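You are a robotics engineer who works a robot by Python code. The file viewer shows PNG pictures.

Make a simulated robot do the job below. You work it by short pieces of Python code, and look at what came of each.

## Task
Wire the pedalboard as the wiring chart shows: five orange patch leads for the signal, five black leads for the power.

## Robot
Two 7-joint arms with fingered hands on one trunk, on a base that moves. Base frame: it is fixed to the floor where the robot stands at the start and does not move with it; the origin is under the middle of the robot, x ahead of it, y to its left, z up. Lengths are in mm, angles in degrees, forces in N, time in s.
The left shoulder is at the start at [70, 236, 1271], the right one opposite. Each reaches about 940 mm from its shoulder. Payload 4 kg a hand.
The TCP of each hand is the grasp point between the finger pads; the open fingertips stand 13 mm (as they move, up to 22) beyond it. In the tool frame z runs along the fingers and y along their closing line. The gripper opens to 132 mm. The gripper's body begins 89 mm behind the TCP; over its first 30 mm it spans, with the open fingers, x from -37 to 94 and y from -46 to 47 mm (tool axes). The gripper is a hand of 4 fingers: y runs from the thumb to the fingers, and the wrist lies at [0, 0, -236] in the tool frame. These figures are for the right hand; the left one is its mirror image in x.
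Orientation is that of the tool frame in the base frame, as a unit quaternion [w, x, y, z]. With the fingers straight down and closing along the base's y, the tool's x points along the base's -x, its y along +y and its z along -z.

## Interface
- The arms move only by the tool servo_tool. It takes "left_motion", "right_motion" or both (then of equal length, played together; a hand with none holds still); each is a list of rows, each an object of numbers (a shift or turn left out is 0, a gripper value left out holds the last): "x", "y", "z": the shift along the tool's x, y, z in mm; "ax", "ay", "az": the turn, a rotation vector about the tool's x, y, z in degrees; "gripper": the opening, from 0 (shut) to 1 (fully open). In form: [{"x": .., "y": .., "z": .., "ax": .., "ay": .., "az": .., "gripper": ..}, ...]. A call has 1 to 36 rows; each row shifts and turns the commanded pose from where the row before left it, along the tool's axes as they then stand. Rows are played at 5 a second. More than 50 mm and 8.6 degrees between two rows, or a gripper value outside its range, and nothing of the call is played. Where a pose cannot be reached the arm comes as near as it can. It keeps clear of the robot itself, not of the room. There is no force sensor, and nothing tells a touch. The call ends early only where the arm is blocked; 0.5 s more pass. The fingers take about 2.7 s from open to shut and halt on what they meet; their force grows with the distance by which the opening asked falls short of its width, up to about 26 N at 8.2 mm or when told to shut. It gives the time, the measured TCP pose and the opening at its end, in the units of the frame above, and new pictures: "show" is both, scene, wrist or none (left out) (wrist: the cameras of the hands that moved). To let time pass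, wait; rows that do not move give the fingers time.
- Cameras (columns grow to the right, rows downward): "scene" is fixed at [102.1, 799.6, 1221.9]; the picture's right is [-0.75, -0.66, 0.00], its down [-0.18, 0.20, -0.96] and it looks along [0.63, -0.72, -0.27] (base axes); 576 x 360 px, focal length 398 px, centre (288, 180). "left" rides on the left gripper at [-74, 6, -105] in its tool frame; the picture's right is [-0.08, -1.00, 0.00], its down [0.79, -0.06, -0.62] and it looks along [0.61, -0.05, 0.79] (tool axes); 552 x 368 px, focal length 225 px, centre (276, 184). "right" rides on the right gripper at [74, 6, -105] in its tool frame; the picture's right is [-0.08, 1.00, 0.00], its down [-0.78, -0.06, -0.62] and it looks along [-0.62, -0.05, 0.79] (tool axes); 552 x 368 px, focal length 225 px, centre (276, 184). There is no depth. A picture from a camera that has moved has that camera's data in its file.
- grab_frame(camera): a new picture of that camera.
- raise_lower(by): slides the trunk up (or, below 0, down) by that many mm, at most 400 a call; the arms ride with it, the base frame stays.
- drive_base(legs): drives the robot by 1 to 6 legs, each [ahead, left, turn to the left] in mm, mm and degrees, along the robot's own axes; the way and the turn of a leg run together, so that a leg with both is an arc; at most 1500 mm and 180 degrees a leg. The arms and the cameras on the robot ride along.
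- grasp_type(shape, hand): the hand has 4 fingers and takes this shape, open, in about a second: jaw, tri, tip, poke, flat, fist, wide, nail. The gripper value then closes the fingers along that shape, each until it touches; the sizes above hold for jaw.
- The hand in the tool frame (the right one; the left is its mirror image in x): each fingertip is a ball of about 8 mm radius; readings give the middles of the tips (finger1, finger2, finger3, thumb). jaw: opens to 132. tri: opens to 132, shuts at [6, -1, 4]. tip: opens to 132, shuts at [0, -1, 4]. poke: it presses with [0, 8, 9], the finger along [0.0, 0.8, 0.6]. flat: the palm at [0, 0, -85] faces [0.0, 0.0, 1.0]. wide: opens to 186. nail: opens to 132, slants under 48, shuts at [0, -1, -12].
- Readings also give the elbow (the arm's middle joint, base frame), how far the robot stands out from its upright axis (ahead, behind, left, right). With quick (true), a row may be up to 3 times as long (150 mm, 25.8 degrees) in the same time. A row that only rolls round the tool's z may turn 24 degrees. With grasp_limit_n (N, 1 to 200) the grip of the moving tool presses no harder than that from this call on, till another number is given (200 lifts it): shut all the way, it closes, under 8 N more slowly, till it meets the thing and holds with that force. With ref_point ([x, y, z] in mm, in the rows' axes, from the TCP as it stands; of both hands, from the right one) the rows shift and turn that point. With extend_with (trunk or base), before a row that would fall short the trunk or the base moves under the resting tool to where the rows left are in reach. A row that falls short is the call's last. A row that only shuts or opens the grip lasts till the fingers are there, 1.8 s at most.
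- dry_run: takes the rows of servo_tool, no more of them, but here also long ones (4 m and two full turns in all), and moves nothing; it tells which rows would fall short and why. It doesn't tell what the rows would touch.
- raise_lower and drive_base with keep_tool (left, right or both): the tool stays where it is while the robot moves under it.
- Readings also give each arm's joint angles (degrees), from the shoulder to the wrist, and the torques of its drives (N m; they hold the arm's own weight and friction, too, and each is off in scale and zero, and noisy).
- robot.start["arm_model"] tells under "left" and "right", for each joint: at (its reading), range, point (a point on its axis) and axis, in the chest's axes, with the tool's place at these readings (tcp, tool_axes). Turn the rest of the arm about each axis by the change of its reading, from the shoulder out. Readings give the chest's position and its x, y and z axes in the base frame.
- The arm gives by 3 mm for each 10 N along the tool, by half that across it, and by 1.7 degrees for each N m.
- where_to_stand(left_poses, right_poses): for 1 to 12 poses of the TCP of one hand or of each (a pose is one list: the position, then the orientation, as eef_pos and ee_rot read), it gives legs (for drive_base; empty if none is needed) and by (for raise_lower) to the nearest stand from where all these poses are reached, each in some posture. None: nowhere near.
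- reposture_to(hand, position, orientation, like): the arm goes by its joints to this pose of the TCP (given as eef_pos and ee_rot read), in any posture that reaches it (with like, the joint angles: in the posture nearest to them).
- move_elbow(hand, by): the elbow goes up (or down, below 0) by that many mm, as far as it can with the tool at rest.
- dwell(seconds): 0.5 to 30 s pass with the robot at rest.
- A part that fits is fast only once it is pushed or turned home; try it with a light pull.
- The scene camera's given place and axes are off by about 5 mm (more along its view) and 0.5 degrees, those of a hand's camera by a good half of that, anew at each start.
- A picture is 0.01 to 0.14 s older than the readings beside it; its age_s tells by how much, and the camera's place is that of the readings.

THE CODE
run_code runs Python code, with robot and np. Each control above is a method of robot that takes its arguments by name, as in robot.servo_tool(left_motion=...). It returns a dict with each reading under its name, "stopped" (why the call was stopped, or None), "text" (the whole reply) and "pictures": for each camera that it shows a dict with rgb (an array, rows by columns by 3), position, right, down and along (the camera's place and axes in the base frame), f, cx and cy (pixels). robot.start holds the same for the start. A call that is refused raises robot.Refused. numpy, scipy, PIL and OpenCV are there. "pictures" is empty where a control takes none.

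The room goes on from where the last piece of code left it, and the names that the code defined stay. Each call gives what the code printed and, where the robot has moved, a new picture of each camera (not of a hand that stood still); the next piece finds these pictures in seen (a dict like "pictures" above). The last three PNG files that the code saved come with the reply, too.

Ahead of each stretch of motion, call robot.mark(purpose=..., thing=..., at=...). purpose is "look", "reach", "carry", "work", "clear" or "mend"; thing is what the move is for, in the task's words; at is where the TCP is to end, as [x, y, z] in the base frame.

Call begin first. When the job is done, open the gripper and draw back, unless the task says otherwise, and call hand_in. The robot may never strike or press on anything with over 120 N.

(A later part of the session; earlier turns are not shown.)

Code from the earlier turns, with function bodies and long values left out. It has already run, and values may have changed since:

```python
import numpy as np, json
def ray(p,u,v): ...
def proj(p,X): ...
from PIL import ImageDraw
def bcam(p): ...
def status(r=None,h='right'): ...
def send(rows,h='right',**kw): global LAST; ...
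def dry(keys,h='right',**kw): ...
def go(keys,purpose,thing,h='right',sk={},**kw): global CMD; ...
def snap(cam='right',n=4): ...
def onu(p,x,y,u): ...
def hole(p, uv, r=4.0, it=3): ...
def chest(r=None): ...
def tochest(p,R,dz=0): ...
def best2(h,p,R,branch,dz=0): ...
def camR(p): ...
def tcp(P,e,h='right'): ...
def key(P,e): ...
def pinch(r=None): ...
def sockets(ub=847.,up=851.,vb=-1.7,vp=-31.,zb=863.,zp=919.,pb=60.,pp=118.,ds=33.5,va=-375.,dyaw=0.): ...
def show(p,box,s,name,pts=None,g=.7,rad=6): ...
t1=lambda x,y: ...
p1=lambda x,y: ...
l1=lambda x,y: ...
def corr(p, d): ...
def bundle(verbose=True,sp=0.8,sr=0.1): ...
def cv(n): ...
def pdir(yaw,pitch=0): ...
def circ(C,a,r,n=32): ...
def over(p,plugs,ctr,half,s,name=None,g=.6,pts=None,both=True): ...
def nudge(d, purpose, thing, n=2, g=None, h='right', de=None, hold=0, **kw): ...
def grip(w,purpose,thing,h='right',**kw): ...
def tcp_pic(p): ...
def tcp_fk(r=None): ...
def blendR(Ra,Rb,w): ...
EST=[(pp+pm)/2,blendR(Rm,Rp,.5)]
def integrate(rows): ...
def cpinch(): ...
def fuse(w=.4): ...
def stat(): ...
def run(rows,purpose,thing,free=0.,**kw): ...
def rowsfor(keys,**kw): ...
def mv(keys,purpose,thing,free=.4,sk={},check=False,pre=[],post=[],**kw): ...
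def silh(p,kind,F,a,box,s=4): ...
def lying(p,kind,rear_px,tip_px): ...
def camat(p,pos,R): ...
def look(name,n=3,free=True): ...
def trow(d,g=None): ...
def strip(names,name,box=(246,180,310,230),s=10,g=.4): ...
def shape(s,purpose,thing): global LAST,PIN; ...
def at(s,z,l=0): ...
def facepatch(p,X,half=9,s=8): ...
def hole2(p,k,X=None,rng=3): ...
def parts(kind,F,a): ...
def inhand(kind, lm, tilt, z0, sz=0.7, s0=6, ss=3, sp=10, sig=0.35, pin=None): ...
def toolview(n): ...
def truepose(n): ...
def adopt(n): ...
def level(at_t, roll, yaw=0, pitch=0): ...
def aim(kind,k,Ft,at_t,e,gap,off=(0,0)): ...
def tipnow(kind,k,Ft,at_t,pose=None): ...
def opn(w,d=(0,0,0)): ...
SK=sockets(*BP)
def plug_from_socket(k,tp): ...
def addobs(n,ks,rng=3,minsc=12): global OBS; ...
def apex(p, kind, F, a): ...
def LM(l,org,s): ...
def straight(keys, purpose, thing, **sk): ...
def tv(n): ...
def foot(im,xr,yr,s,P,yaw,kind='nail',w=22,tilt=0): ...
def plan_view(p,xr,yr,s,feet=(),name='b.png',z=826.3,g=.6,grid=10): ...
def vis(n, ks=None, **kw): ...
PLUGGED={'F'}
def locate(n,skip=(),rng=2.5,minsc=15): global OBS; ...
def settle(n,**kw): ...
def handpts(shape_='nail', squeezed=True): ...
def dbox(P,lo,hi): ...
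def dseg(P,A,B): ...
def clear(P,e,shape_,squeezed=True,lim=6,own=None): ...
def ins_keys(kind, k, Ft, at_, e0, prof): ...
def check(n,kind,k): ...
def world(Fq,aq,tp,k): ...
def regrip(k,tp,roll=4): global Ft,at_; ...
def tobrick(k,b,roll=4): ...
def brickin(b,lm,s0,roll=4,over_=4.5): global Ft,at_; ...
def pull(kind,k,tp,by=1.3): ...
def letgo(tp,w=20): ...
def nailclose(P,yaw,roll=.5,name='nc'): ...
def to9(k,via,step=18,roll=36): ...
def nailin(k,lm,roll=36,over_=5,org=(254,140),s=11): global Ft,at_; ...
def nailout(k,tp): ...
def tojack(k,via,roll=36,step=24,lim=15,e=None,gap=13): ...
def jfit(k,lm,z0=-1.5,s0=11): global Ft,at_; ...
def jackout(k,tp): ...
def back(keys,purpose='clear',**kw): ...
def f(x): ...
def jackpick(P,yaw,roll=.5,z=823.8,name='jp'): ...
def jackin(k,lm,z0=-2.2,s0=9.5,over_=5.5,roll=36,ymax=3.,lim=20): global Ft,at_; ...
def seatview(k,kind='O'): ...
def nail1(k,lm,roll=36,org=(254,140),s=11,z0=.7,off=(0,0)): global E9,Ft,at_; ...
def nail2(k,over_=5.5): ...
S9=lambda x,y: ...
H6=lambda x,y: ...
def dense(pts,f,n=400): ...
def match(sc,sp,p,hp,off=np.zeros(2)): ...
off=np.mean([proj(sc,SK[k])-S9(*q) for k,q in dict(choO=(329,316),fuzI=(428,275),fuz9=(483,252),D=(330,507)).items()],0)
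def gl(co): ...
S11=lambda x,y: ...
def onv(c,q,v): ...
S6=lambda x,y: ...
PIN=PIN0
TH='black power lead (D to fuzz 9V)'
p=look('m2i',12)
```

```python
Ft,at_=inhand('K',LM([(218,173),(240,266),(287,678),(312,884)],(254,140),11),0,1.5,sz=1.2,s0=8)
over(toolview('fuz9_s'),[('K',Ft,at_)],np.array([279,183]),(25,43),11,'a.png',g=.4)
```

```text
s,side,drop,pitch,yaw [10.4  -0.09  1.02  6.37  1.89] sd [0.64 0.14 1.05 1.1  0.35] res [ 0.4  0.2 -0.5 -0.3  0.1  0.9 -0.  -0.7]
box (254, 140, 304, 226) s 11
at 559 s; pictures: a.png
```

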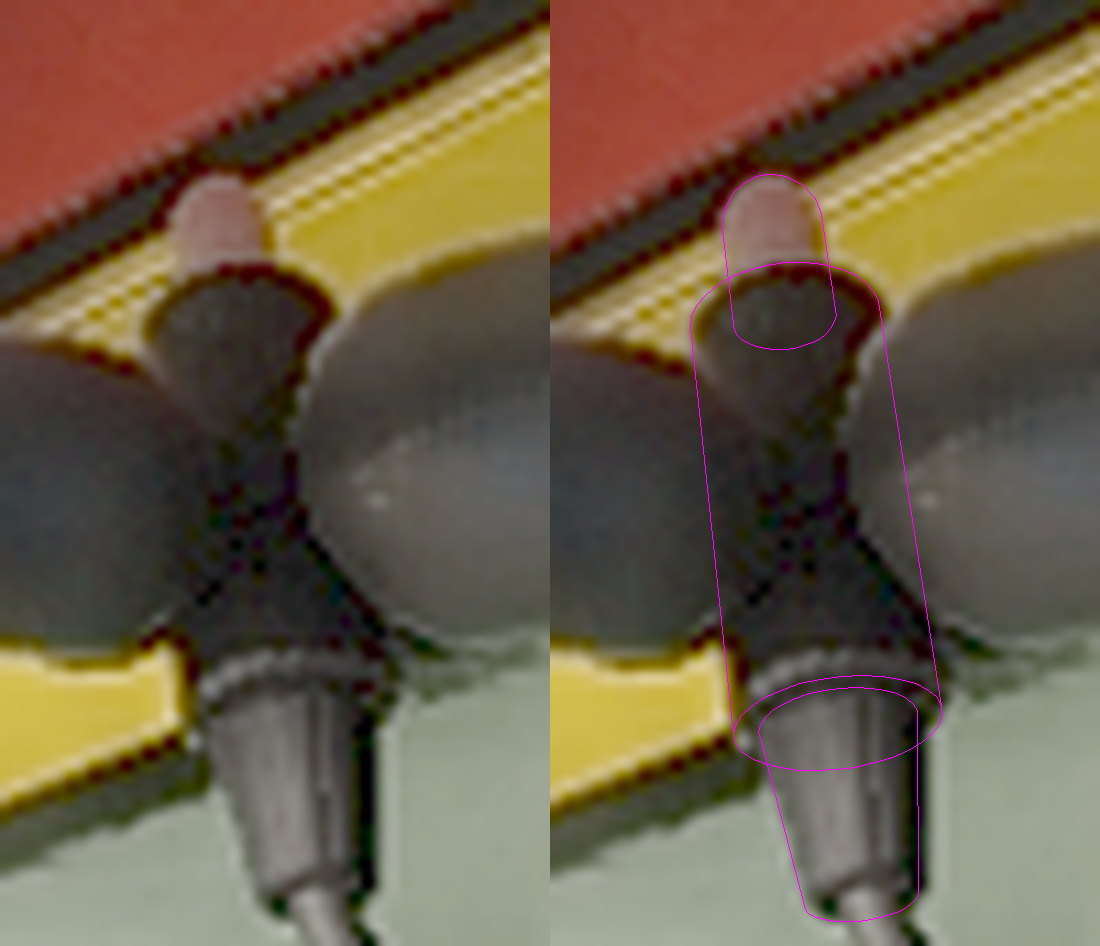

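```python
tp=nail1('fuz9',[(218,173),(240,266),(287,678),(312,884)],z0=2.0)
clear(aim('K','fuz9',Ft,at_,E9,-9),E9,'nail',lim=5)
```

```text
s,side,drop,pitch,yaw [ 9.97 -0.16  1.76  7.01  1.95] sd [0.39 0.12 0.67 0.85 0.35] res [ 0.4  0.1 -0.5 -0.3  0.1  0.9 -0.  -0.7]
(np.float64(-2.3928545011370823), np.float64(-8.420598497385745), 36)
t 560.8 | pinch [ 828.73 -149.48  922.67] meas-cmd [ 0.32  0.39 -0.22] ypr [-2.19 -8.27 35.89] d [ 0.2   0.15 -0.11] w 2.6 | q [72, 58, -110, 54, -46, 48, 27] tq [17.2, 5.51, 6.47, -2.53, 0.92, 0.19, 0.11]
sockets ['D', 'E', 'choI', 'choO', 'rev9'] worst px 0.11 | true-cmd [ 0.08 -0.14  0.02]
tip-socket [ 2.89 -0.09  0.04]
clear: {'thumb/rev': -4.1, 'thumb/fuz': 1.4, 'finger/fuz': 2.6, 'palm/knob-231': 2.7, 'wingF/cho': 3.3, 'wingF/knob-62': 3.7}
at 561 s; pictures: scene, right, a.png
```

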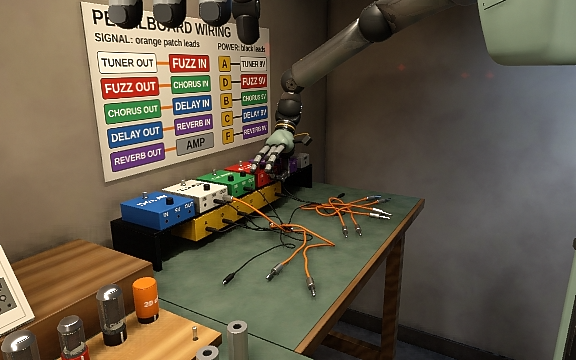

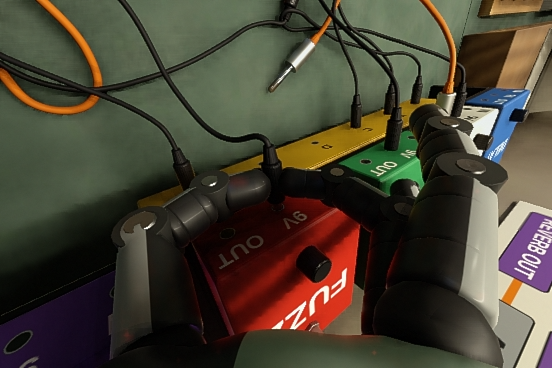

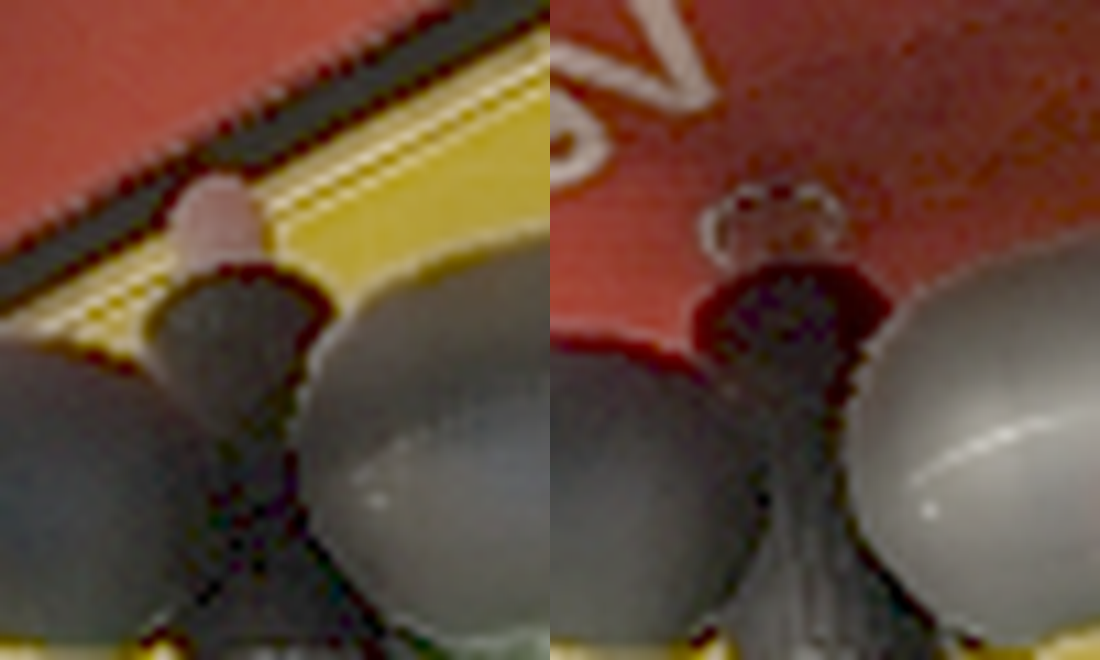

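```python
keys=ins_keys('K','fuz9',Ft,at_,E9,[(-5.2,.3,1.5,0),(-7.5,.8,4,0),(-10,1.2,6,0),(-13.5,1.5,7,0),(-13.5,1.5,7,0)])
clear(keys[-1][0]-[4.5,0,0],keys[-1][1],'nail',lim=5)
r=straight(keys,'work',TH,grasp_limit_n=20)
tp=check('fuz9_in','K','fuz9');print('pinch-socket',tp[0]+tp[1]@PIN-SK['fuz9'])
strip(['fuz9_s','fuz9_in'],'a.png',box=(250,140,306,225),s=9,g=.35)
```

```text
clear: {'thumb/rev': 1.3, 'thumb/fuz': 3.0, 'finger/fuz': 4.0}
t 562.0 | pinch [ 834.24 -149.79  922.52] meas-cmd [-4.93  0.08 -0.35] ypr [-1.33 -2.17 35.96] d [-0.44 -0.75 -0.04] w 2.4 | q [69, 62, -105, 60, -41, 40, 29] tq [18.54, 7.21, 9.67, -4.0, 2.85, -0.79, 0.07]
sockets ['D', 'E', 'choO', 'rev9'] worst px 0.15 | true-cmd [-3.74  0.54 -1.11]
tip-socket [ 9.9  -0.36  0.66]
pinch-socket [-12.92  -0.37   0.41]
at 562 s; pictures: scene, right, a.png
```

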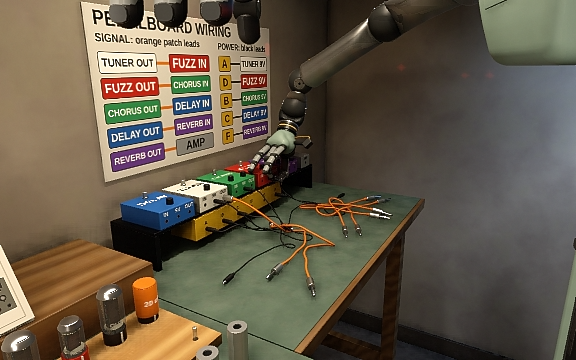

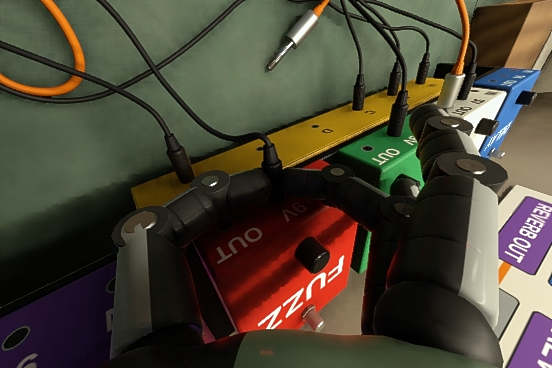

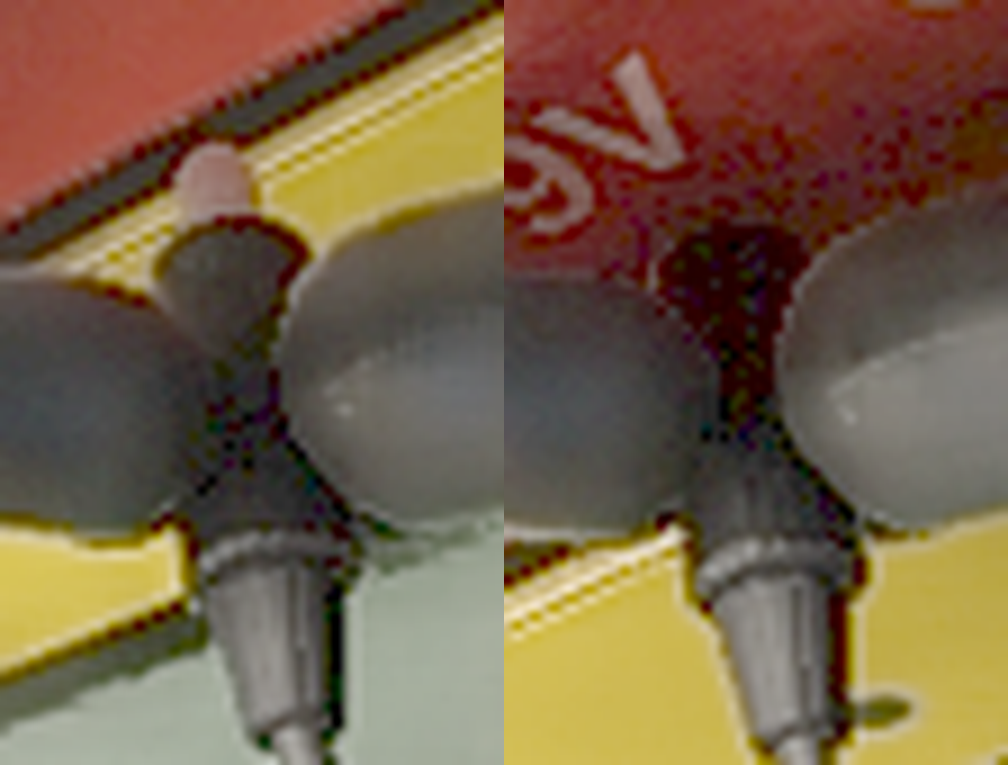

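```python
tp=regrip('fuz9',tp,4)
show(cv('fuz9_rg2'),(0,0,552,368),2.4,'a.png',g=.5)
```

```text
t 563.0 | pinch [ 835.96 -151.76  920.83] meas-cmd [ 0.19 -2.37 -1.05] ypr [-1.2  -1.77 35.94] d [-0.3  -0.35 -0.06] w 13.3 | q [69, 63, -104, 61, -40, 40, 30] tq [15.2, 8.13, 6.91, -0.81, 0.68, 0.47, 0.04]
t 565.9 | pinch [ 798.35 -149.79  950.34] meas-cmd [ 1.97 -0.87 -1.05] ypr [ 4.17 41.68  3.97] d [-0.33 -0.32 -0.03] w 57.2 | q [59, 81, -105, 113, -5, -40, 20] tq [8.62, 7.89, 7.16, 2.2, 1.32, 0.0, 0.04]
t 571.4 | pinch [ 814.5  -149.46  936.07] meas-cmd [ 0.64 -0.5  -1.19] ypr [ 4.41 42.09  4.2 ] d [-0.09  0.09  0.2 ] w 20.2 | q [59, 80, -105, 111, -4, -39, 20] tq [9.72, 8.75, 7.59, 1.93, 1.18, -0.17, 0.12]
sockets ['D', 'E', 'choI', 'choO', 'fuzI', 'fuzO', 'revI', 'rev9', 'revO'] worst px 0.11 | true-cmd [ 0.6   0.11 -0.55]
t 573.7 | pinch [ 829.99 -148.92  922.28] meas-cmd [0.13 0.05 1.01] ypr [ 4.26 42.18  4.12] d [-0.24  0.18  0.12] w 10.0 | q [58, 77, -105, 107, -4, -37, 20] tq [9.69, 8.33, 6.99, 2.71, 1.16, 0.17, 0.04]
sockets ['D', 'E', 'choI', 'choO', 'revI', 'rev9', 'revO'] worst px 0.08 | true-cmd [ 1.33 -0.56  0.96]
pinch-socket [-17.17  -0.56   0.86]
at 574 s; pictures: scene, right, a.png
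```

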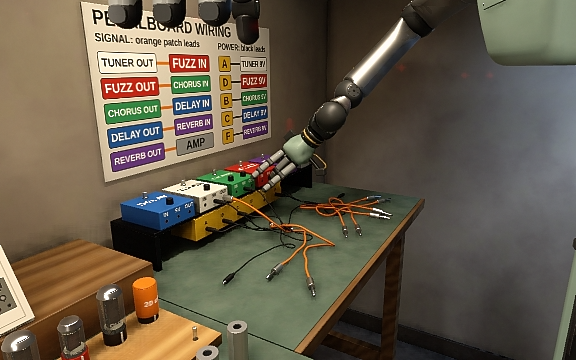

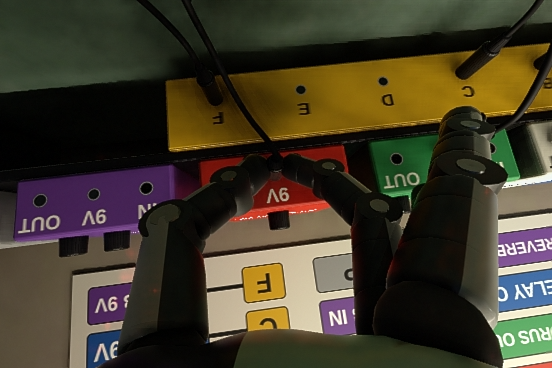

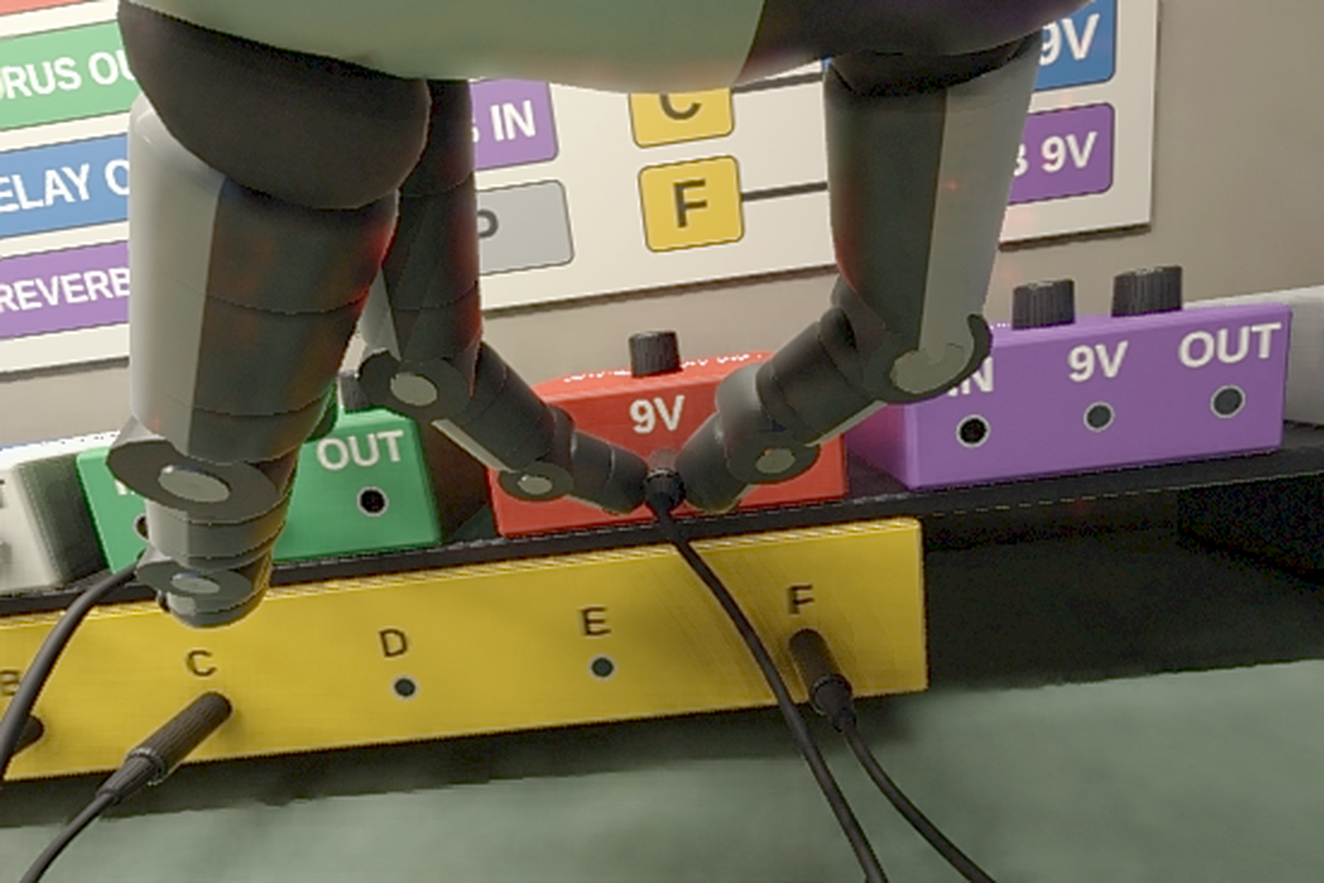

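```python
e=(4.5,42,4)
r=run([trow([-3,0,0])]*3+[trow([-5,0,0])]*2,'carry',TH)
if r['right_gripper_width']>5:
    P=aim('K','D',Ft,at_,e,12);print(P)
    for Q in [(797,-138,880),(797,-110,878),(797,-85,878),(799,-66,876)]:clear(Q,e,'tip',lim=6)
    r=mv([((797,-140,882),e),((797,-68,877),e),(P,e)],'carry',TH,step=18,blend=14,check=True)
    look('D_s',4);settle('D_s',skip=('D',))
    over(toolview('D_s'),[('K',Ft,at_)],np.array([278,198]),(26,30),13,'a.png',g=.4)
    show(cv('D_s'),(0,0,552,368),2.4,'b.png',g=.5)
    show(snap('scene',6),(200,150,330,270),9,'c.png',g=.6)
```

```text
t 575.1 | pinch [ 808.83 -147.64  922.06] meas-cmd [-2.02  1.31  0.81] ypr [ 4.72 41.72  4.13] d [ 0.22 -0.28  0.13] w 8.9 | q [57, 78, -105, 110, -2, -39, 19] tq [9.65, 9.65, 7.31, 2.34, 1.39, -0.14, 0.04]
[810.45 -63.54 864.19]
clear: {}
clear: {}
clear: {}
clear: {}
t 578.1 | pinch [809.06 -65.79 864.67] meas-cmd [-1.37 -2.25  0.48] ypr [ 4.67 41.81  4.  ] d [ 0.17 -0.19  0.  ] w 8.9 | q [55, 63, -108, 102, 2, -46, 22] tq [12.89, 7.43, 6.82, 2.71, 1.26, 0.01, 0.07]
sockets ['E', 'tunI', 'choO', 'fuzI', 'fuzO', 'revI'] worst px 0.24 | true-cmd [-0.02 -0.57 -0.32]
box (252, 168, 304, 228) s 13
at 579 s; pictures: scene, right, a.png, b.png, c.png
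```

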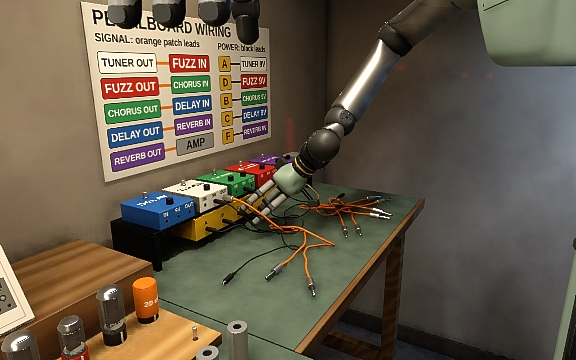

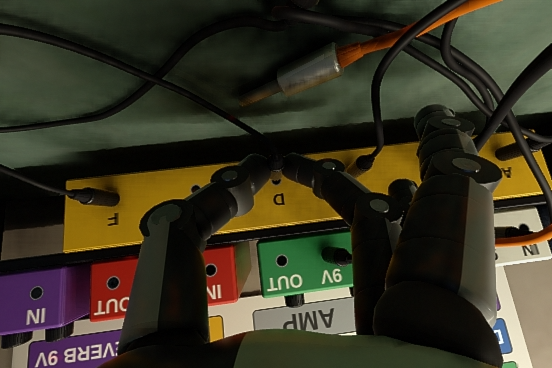

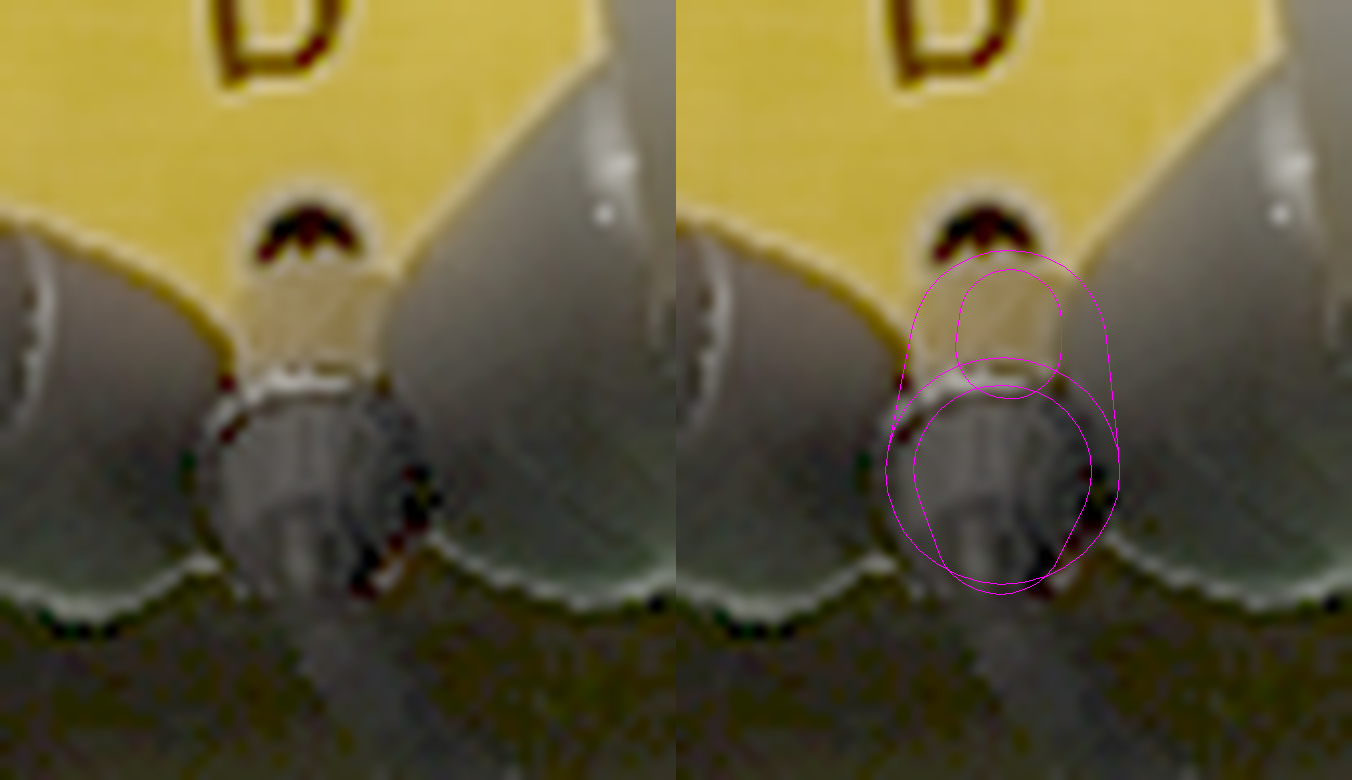

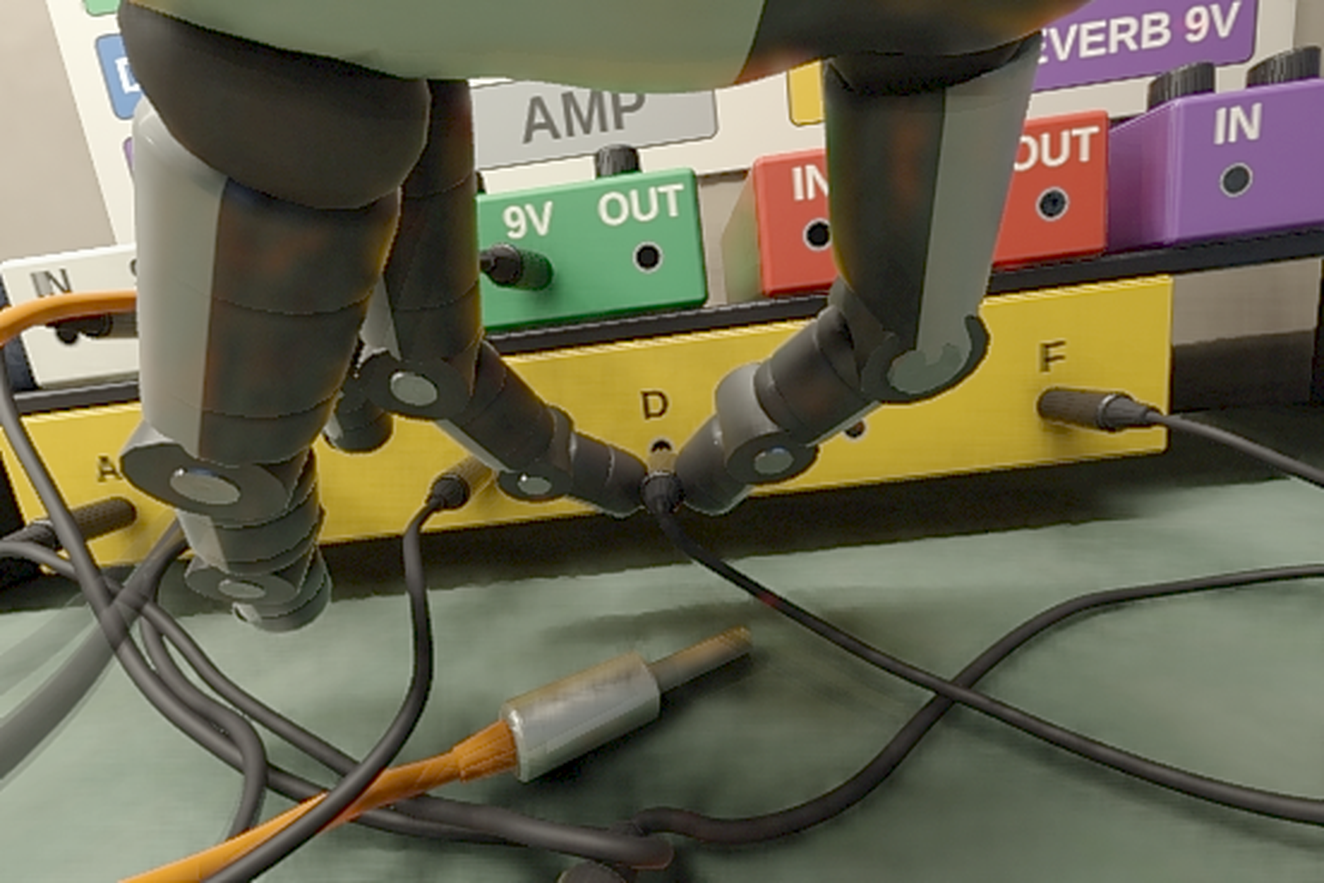

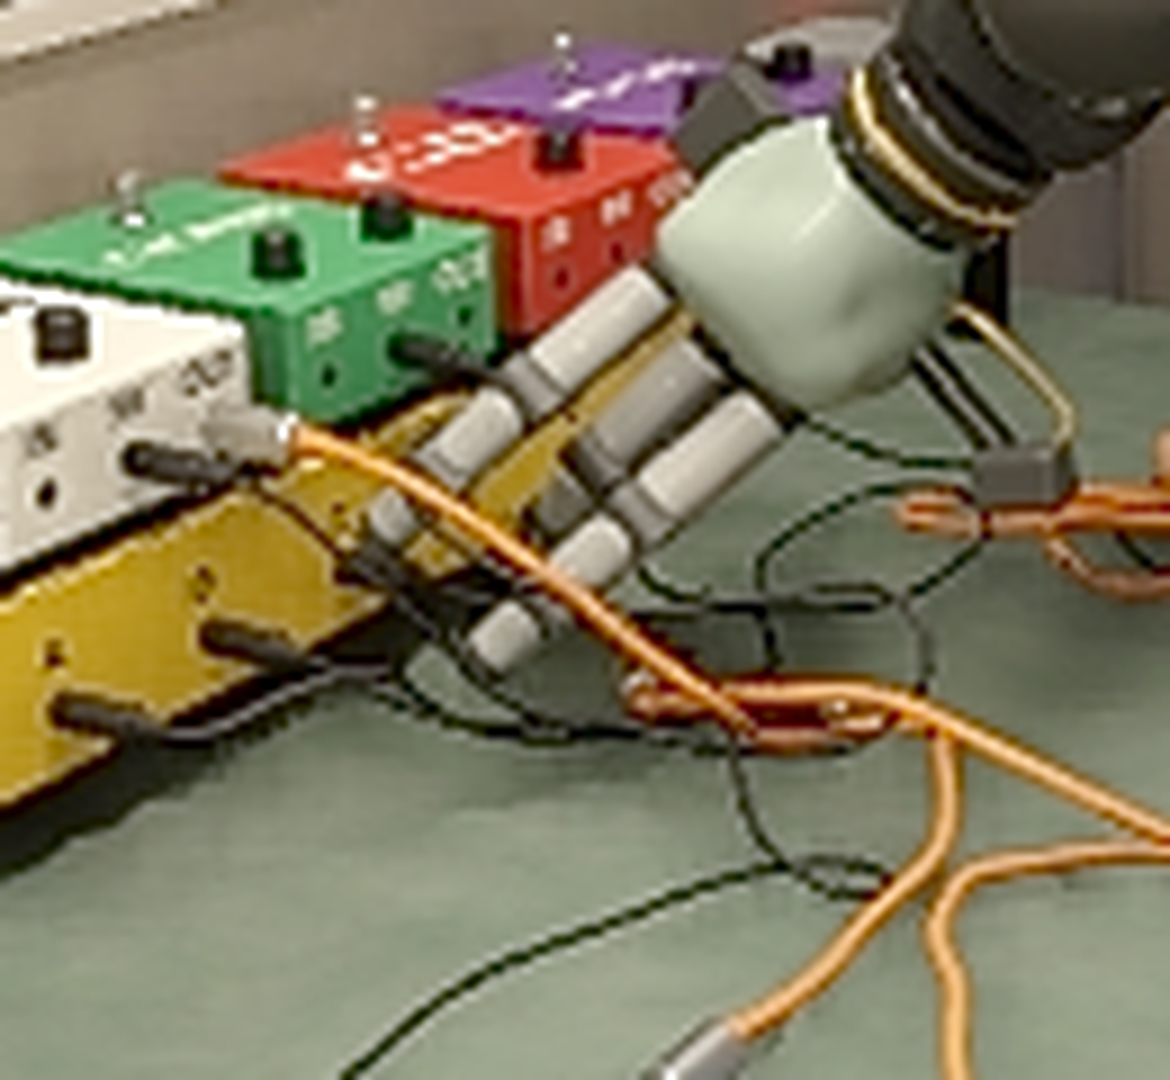

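```python
show(snap('scene',16),(235,175,315,245),15,'c.png',g=.45)
p=look('D_s2',8,free=False);show(p,(0,60,240,368),4,'b.png',g=.45)
show(p,(252,168,304,228),13,'a.png',g=.5)
```

```text
at 579 s; pictures: c.png, b.png, a.png
```

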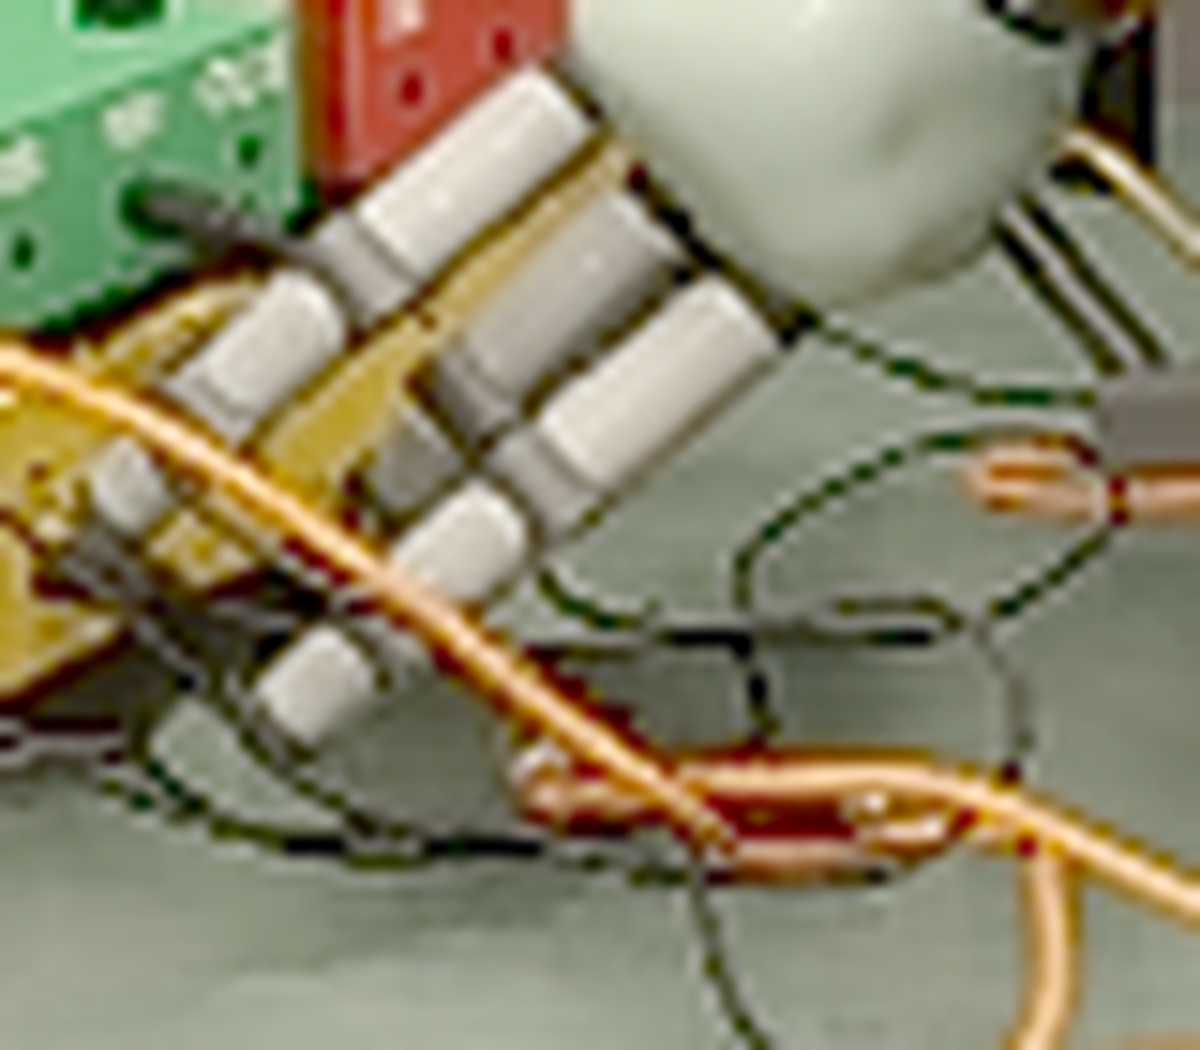

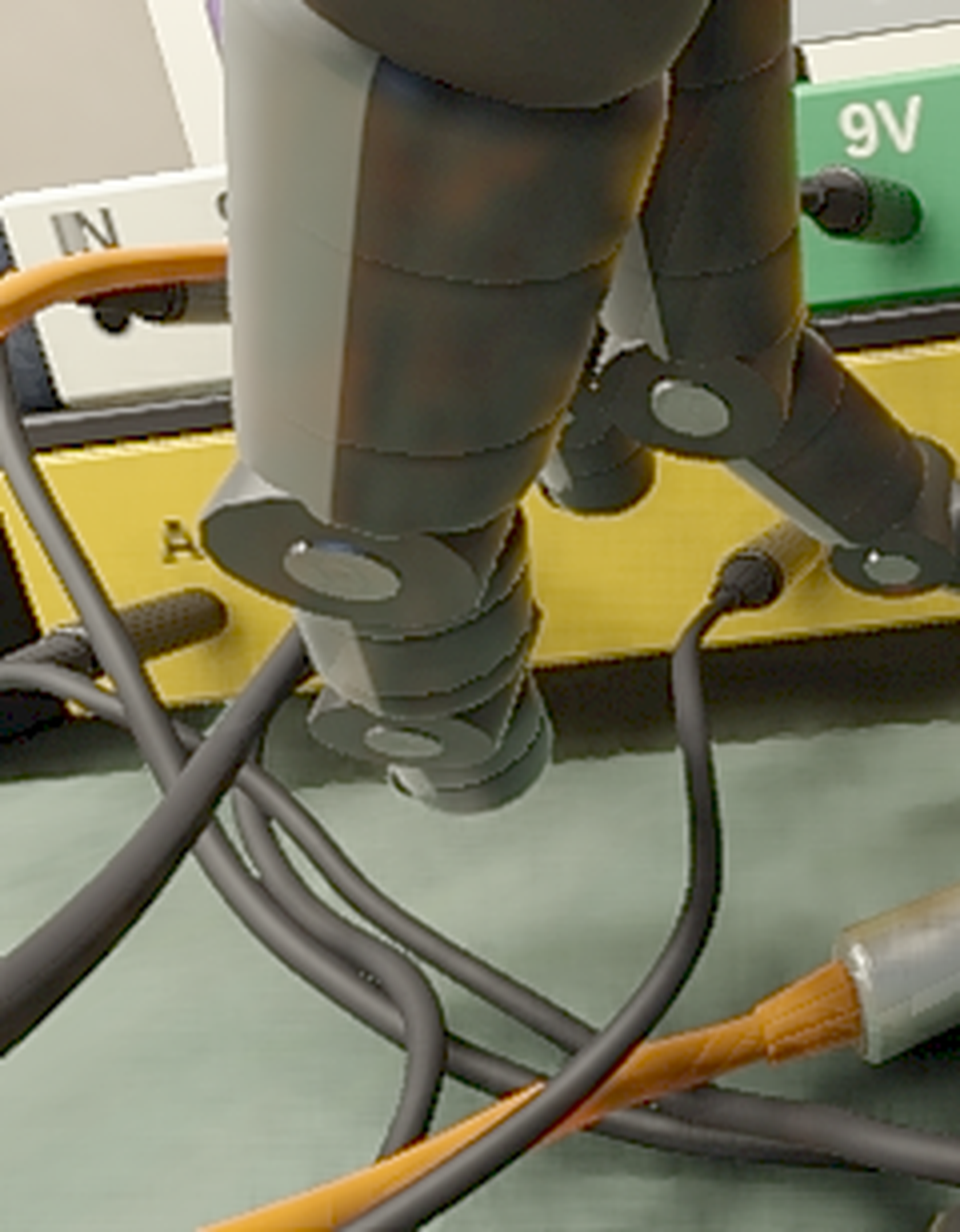

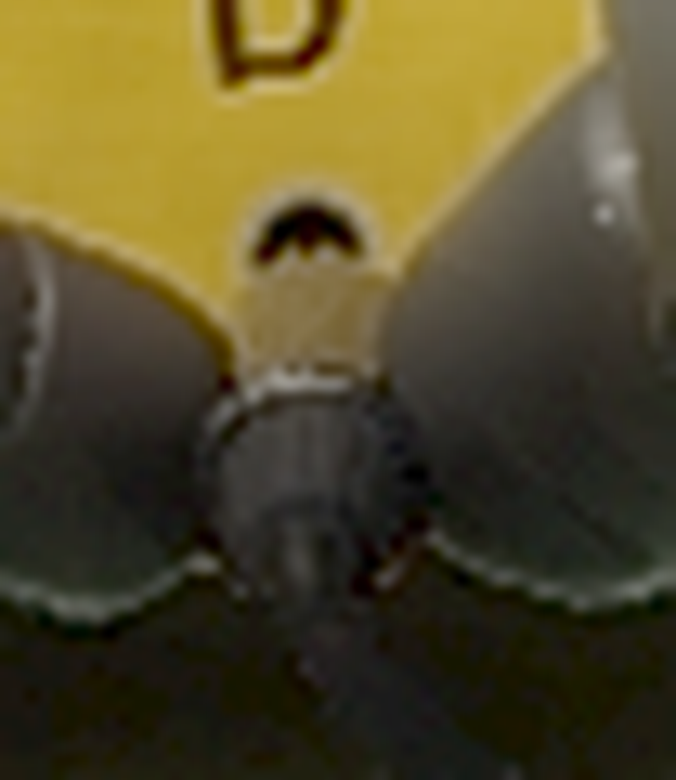

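```python
p=tv('D_s2');sc=snap('scene',16)
im=show(sc,(235,175,315,245),15,None,g=.45);d_=ImageDraw.Draw(im)
for q,col in [((295,655),(255,0,0)),((220,760),(0,255,0)),((120,880),(0,255,255)),((5,1000),(255,0,255))]:
    o,d=ray(p,q[0]/4,60+q[1]/4)
    for t in range(60,150,10):
        X=o+d*t;uv=(proj(sc,X)-off-[235,175])*15;d_.ellipse([uv[0]-3,uv[1]-3,uv[0]+3,uv[1]+3],fill=col);d_.text((uv[0]+4,uv[1]+3),str(t),fill=col)
    print(q,[(t,(o+d*t).round(0).tolist()) for t in (70,90,110,130)],'cos',d@p['along'])
im.save('c.png')
R=EST[1]
for n,S in handpts('tip').items():
    if n in('wingF','wingR','finger'):print(n,[(EST[0]+R@S[i][0]).round(0).tolist() for i in (0,5,11,17)])
```

```text
(295, 655) [(70, [731.0, -22.0, 884.0]), (90, [744.0, -7.0, 880.0]), (110, [758.0, 7.0, 877.0]), (130, [772.0, 21.0, 873.0])] cos 0.7366980651111961
(220, 760) [(70, [727.0, -19.0, 879.0]), (90, [740.0, -5.0, 875.0]), (110, [752.0, 10.0, 870.0]), (130, [765.0, 25.0, 865.0])] cos 0.6975681099519742
(120, 880) [(70, [723.0, -17.0, 875.0]), (90, [734.0, -2.0, 869.0]), (110, [745.0, 13.0, 863.0]), (130, [757.0, 29.0, 857.0])] cos 0.6477758488270738
(5, 1000) [(70, [718.0, -16.0, 872.0]), (90, [728.0, 0.0, 865.0]), (110, [739.0, 16.0, 859.0]), (130, [749.0, 32.0, 852.0])] cos 0.5962955170578066
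finger [[809.0, -54.0, 864.0], [798.0, -37.0, 876.0], [777.0, -25.0, 900.0], [746.0, -44.0, 935.0]]
wingF [[820.0, 14.0, 885.0], [806.0, 5.0, 901.0], [786.0, -10.0, 923.0], [763.0, -44.0, 950.0]]
wingR [[786.0, 13.0, 854.0], [772.0, 5.0, 871.0], [752.0, -10.0, 893.0], [729.0, -44.0, 920.0]]
at 579 s; pictures: c.png
```

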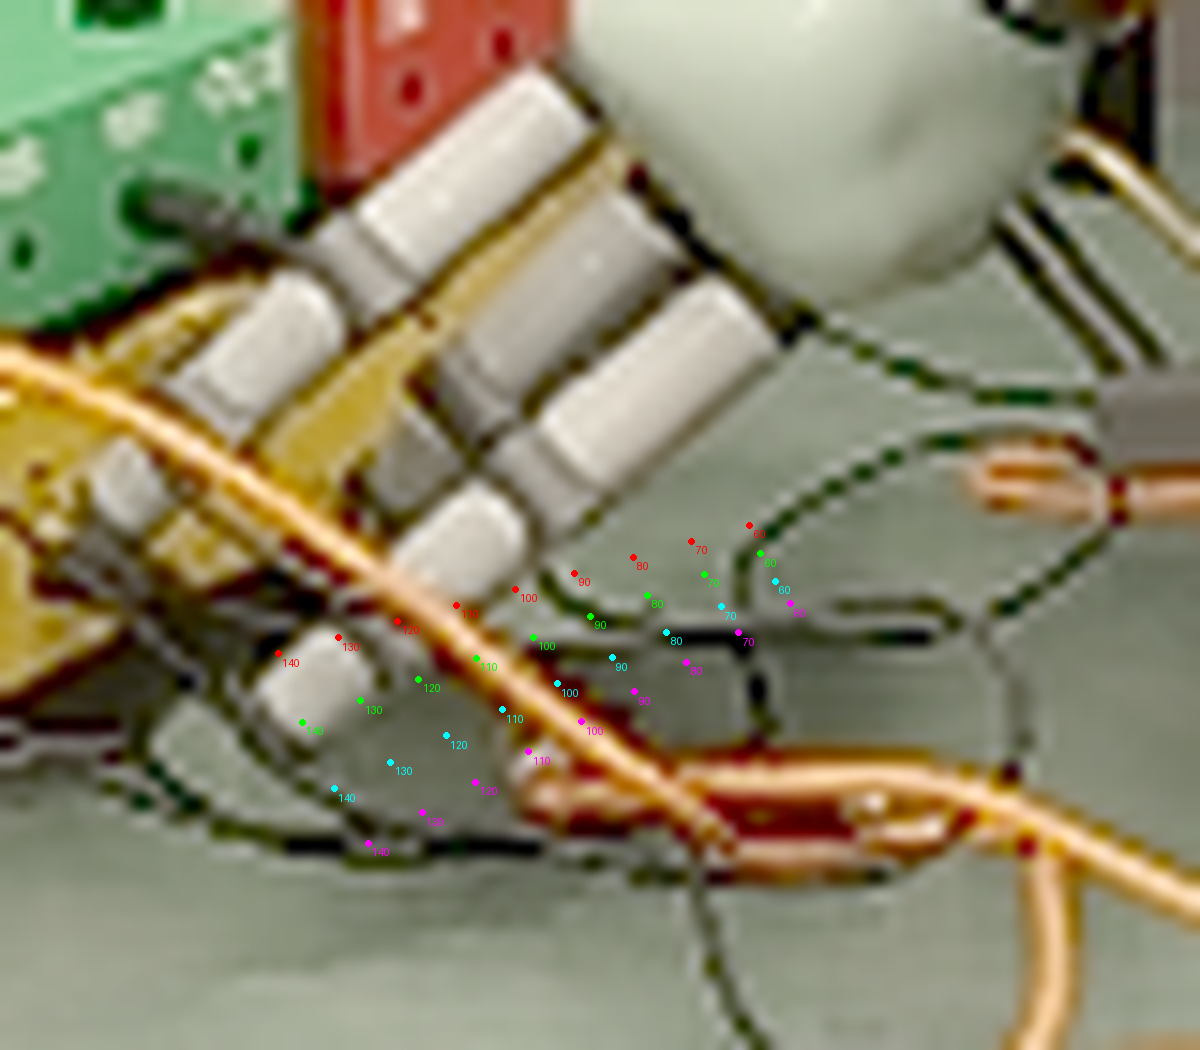

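```python
tp=brickin('D',[None,(312,255),(306,397),(300,508)],6.5,4,over_=5)
strip(['D_s2','D_in'],'a.png',box=(245,160,311,228),s=10,g=.5)
show(snap('scene',8),(235,175,315,245),15,'c.png',g=.45)
```

```text
s,side,drop,pitch,yaw [ 6.6   1.51  1.51  2.46 -4.16] sd [0.7  0.12 0.23 0.54 0.5 ] res [-0.  -0.3 -0.1  0.8  0.1 -0.6]
(np.float64(4.163202973809618), np.float64(39.824592047505035), 4)
extra yaw 2.1161854294409124
t 580.5 | pinch [831.91 -64.59 865.78] meas-cmd [-4.7  -0.06  1.09] ypr [ 6.14 39.6   3.77] d [-0.14 -0.22 -0.23] w 8.9 | q [57, 62, -105, 98, -6, -41, 25] tq [18.15, 7.79, 11.55, 0.61, 3.23, -0.62, 0.04]
sockets ['E', 'choO', 'fuz9', 'fuzO'] worst px 0.16 | true-cmd [-4.09  0.28  0.36]
tip-socket [9.82 1.06 0.24]
at 581 s; pictures: scene, right, a.png, c.png
```

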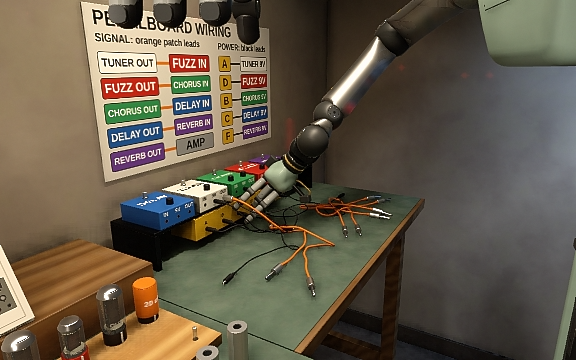

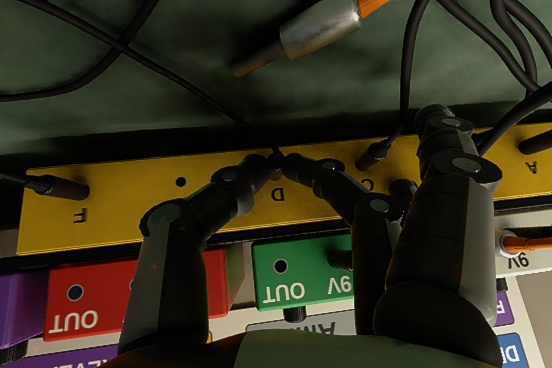

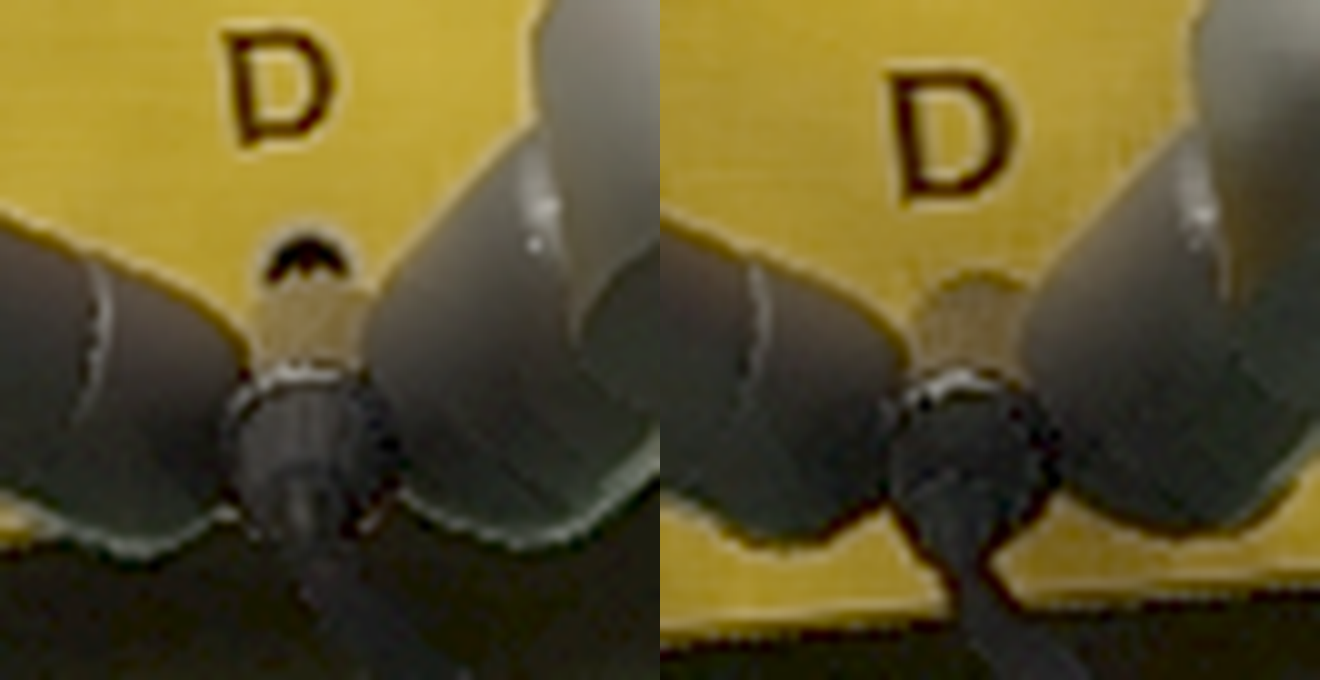

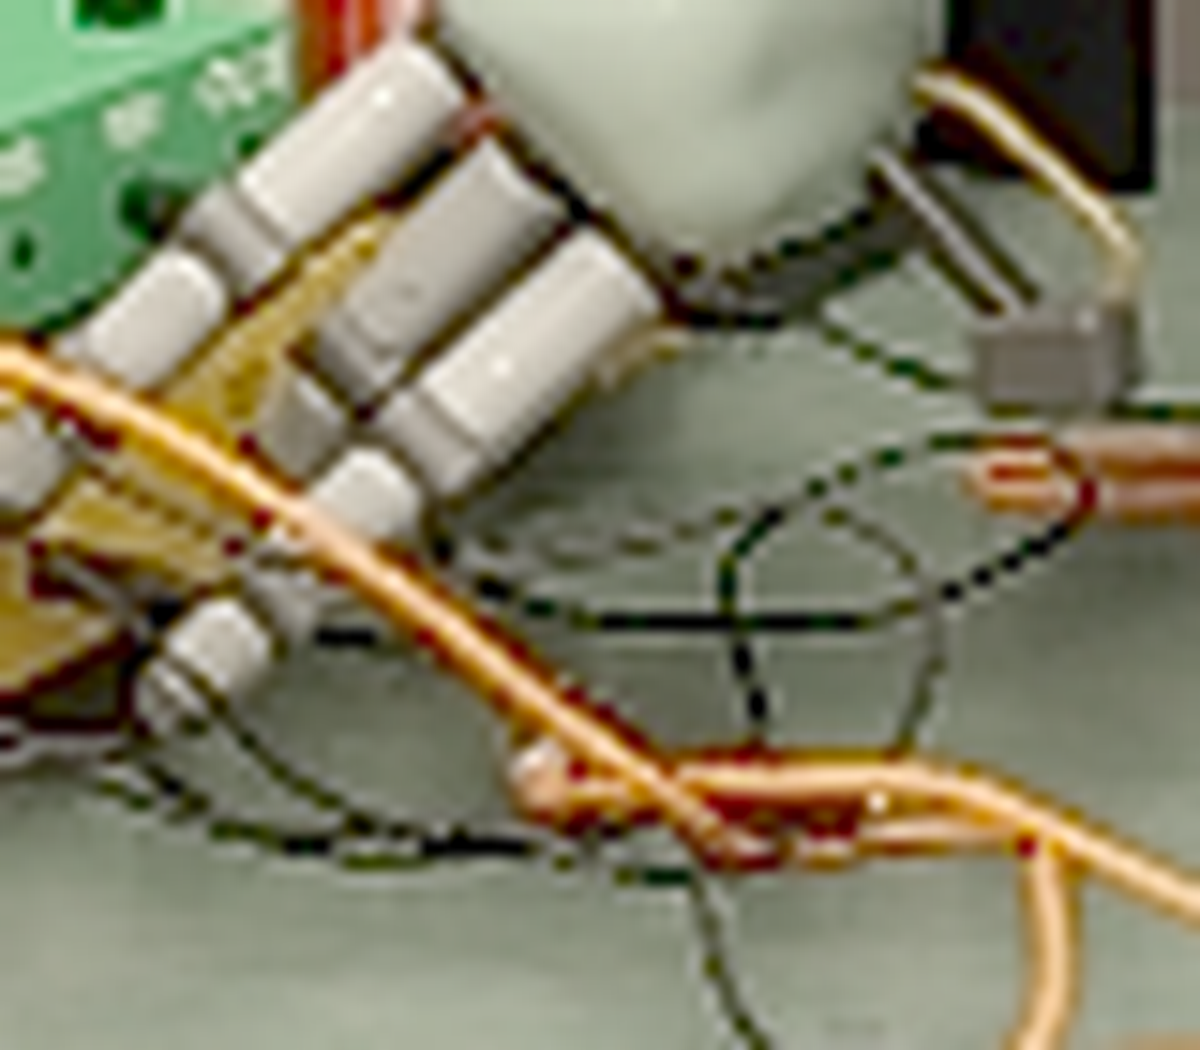

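```python
tp=pull('K','D',tp)
if tipnow('K','D',Ft,at_,tp)[0]>8:
    PLUGGED.add('D');r=letgo(tp,22)
    e=(4.5,41,4)
    r=mv([((806,-65,872),e),((797,-78,878),e),((795,-150,884),e)],'clear',TH,step=18,blend=12,check=True)
    p=look('D_free',4);show(p,(0,0,552,368),2.4,'b.png',g=.5)
    show(snap('scene',8),(215,160,335,270),10,'c.png',g=.55)
```

```text
t 581.1 | pinch [831.72 -65.58 864.88] meas-cmd [ 0.5  -1.24 -0.06] ypr [ 6.03 39.71  3.79] d [-0.25 -0.11 -0.21] w 8.8 | q [58, 62, -107, 98, -6, -42, 25] tq [15.89, 6.53, 10.14, 2.55, 2.44, -0.21, 0.07]
sockets ['E', 'choO', 'fuzO'] worst px 0.07 | true-cmd [0.59 0.25 0.47]
tip-socket [9.13 1.19 0.68]
t 582.6 | pinch [833.82 -63.24 866.59] meas-cmd [2.05 0.88 1.21] ypr [ 5.81 40.04  3.82] d [-0.47  0.21 -0.18] w 22.9 | q [58, 62, -107, 98, -6, -42, 25] tq [13.71, 5.86, 8.12, 2.53, 1.37, 0.01, 0.17]
t 584.8 | pinch [ 797.09 -149.25  884.45] meas-cmd [2.07 0.75 0.43] ypr [ 4.58 41.32  3.86] d [ 0.08  0.32 -0.14] w 22.9 | q [55, 75, -109, 106, 5, -39, 17] tq [10.34, 9.55, 6.74, 2.62, 1.19, -0.04, 0.07]
at 585 s; pictures: scene, right, b.png, c.png
```

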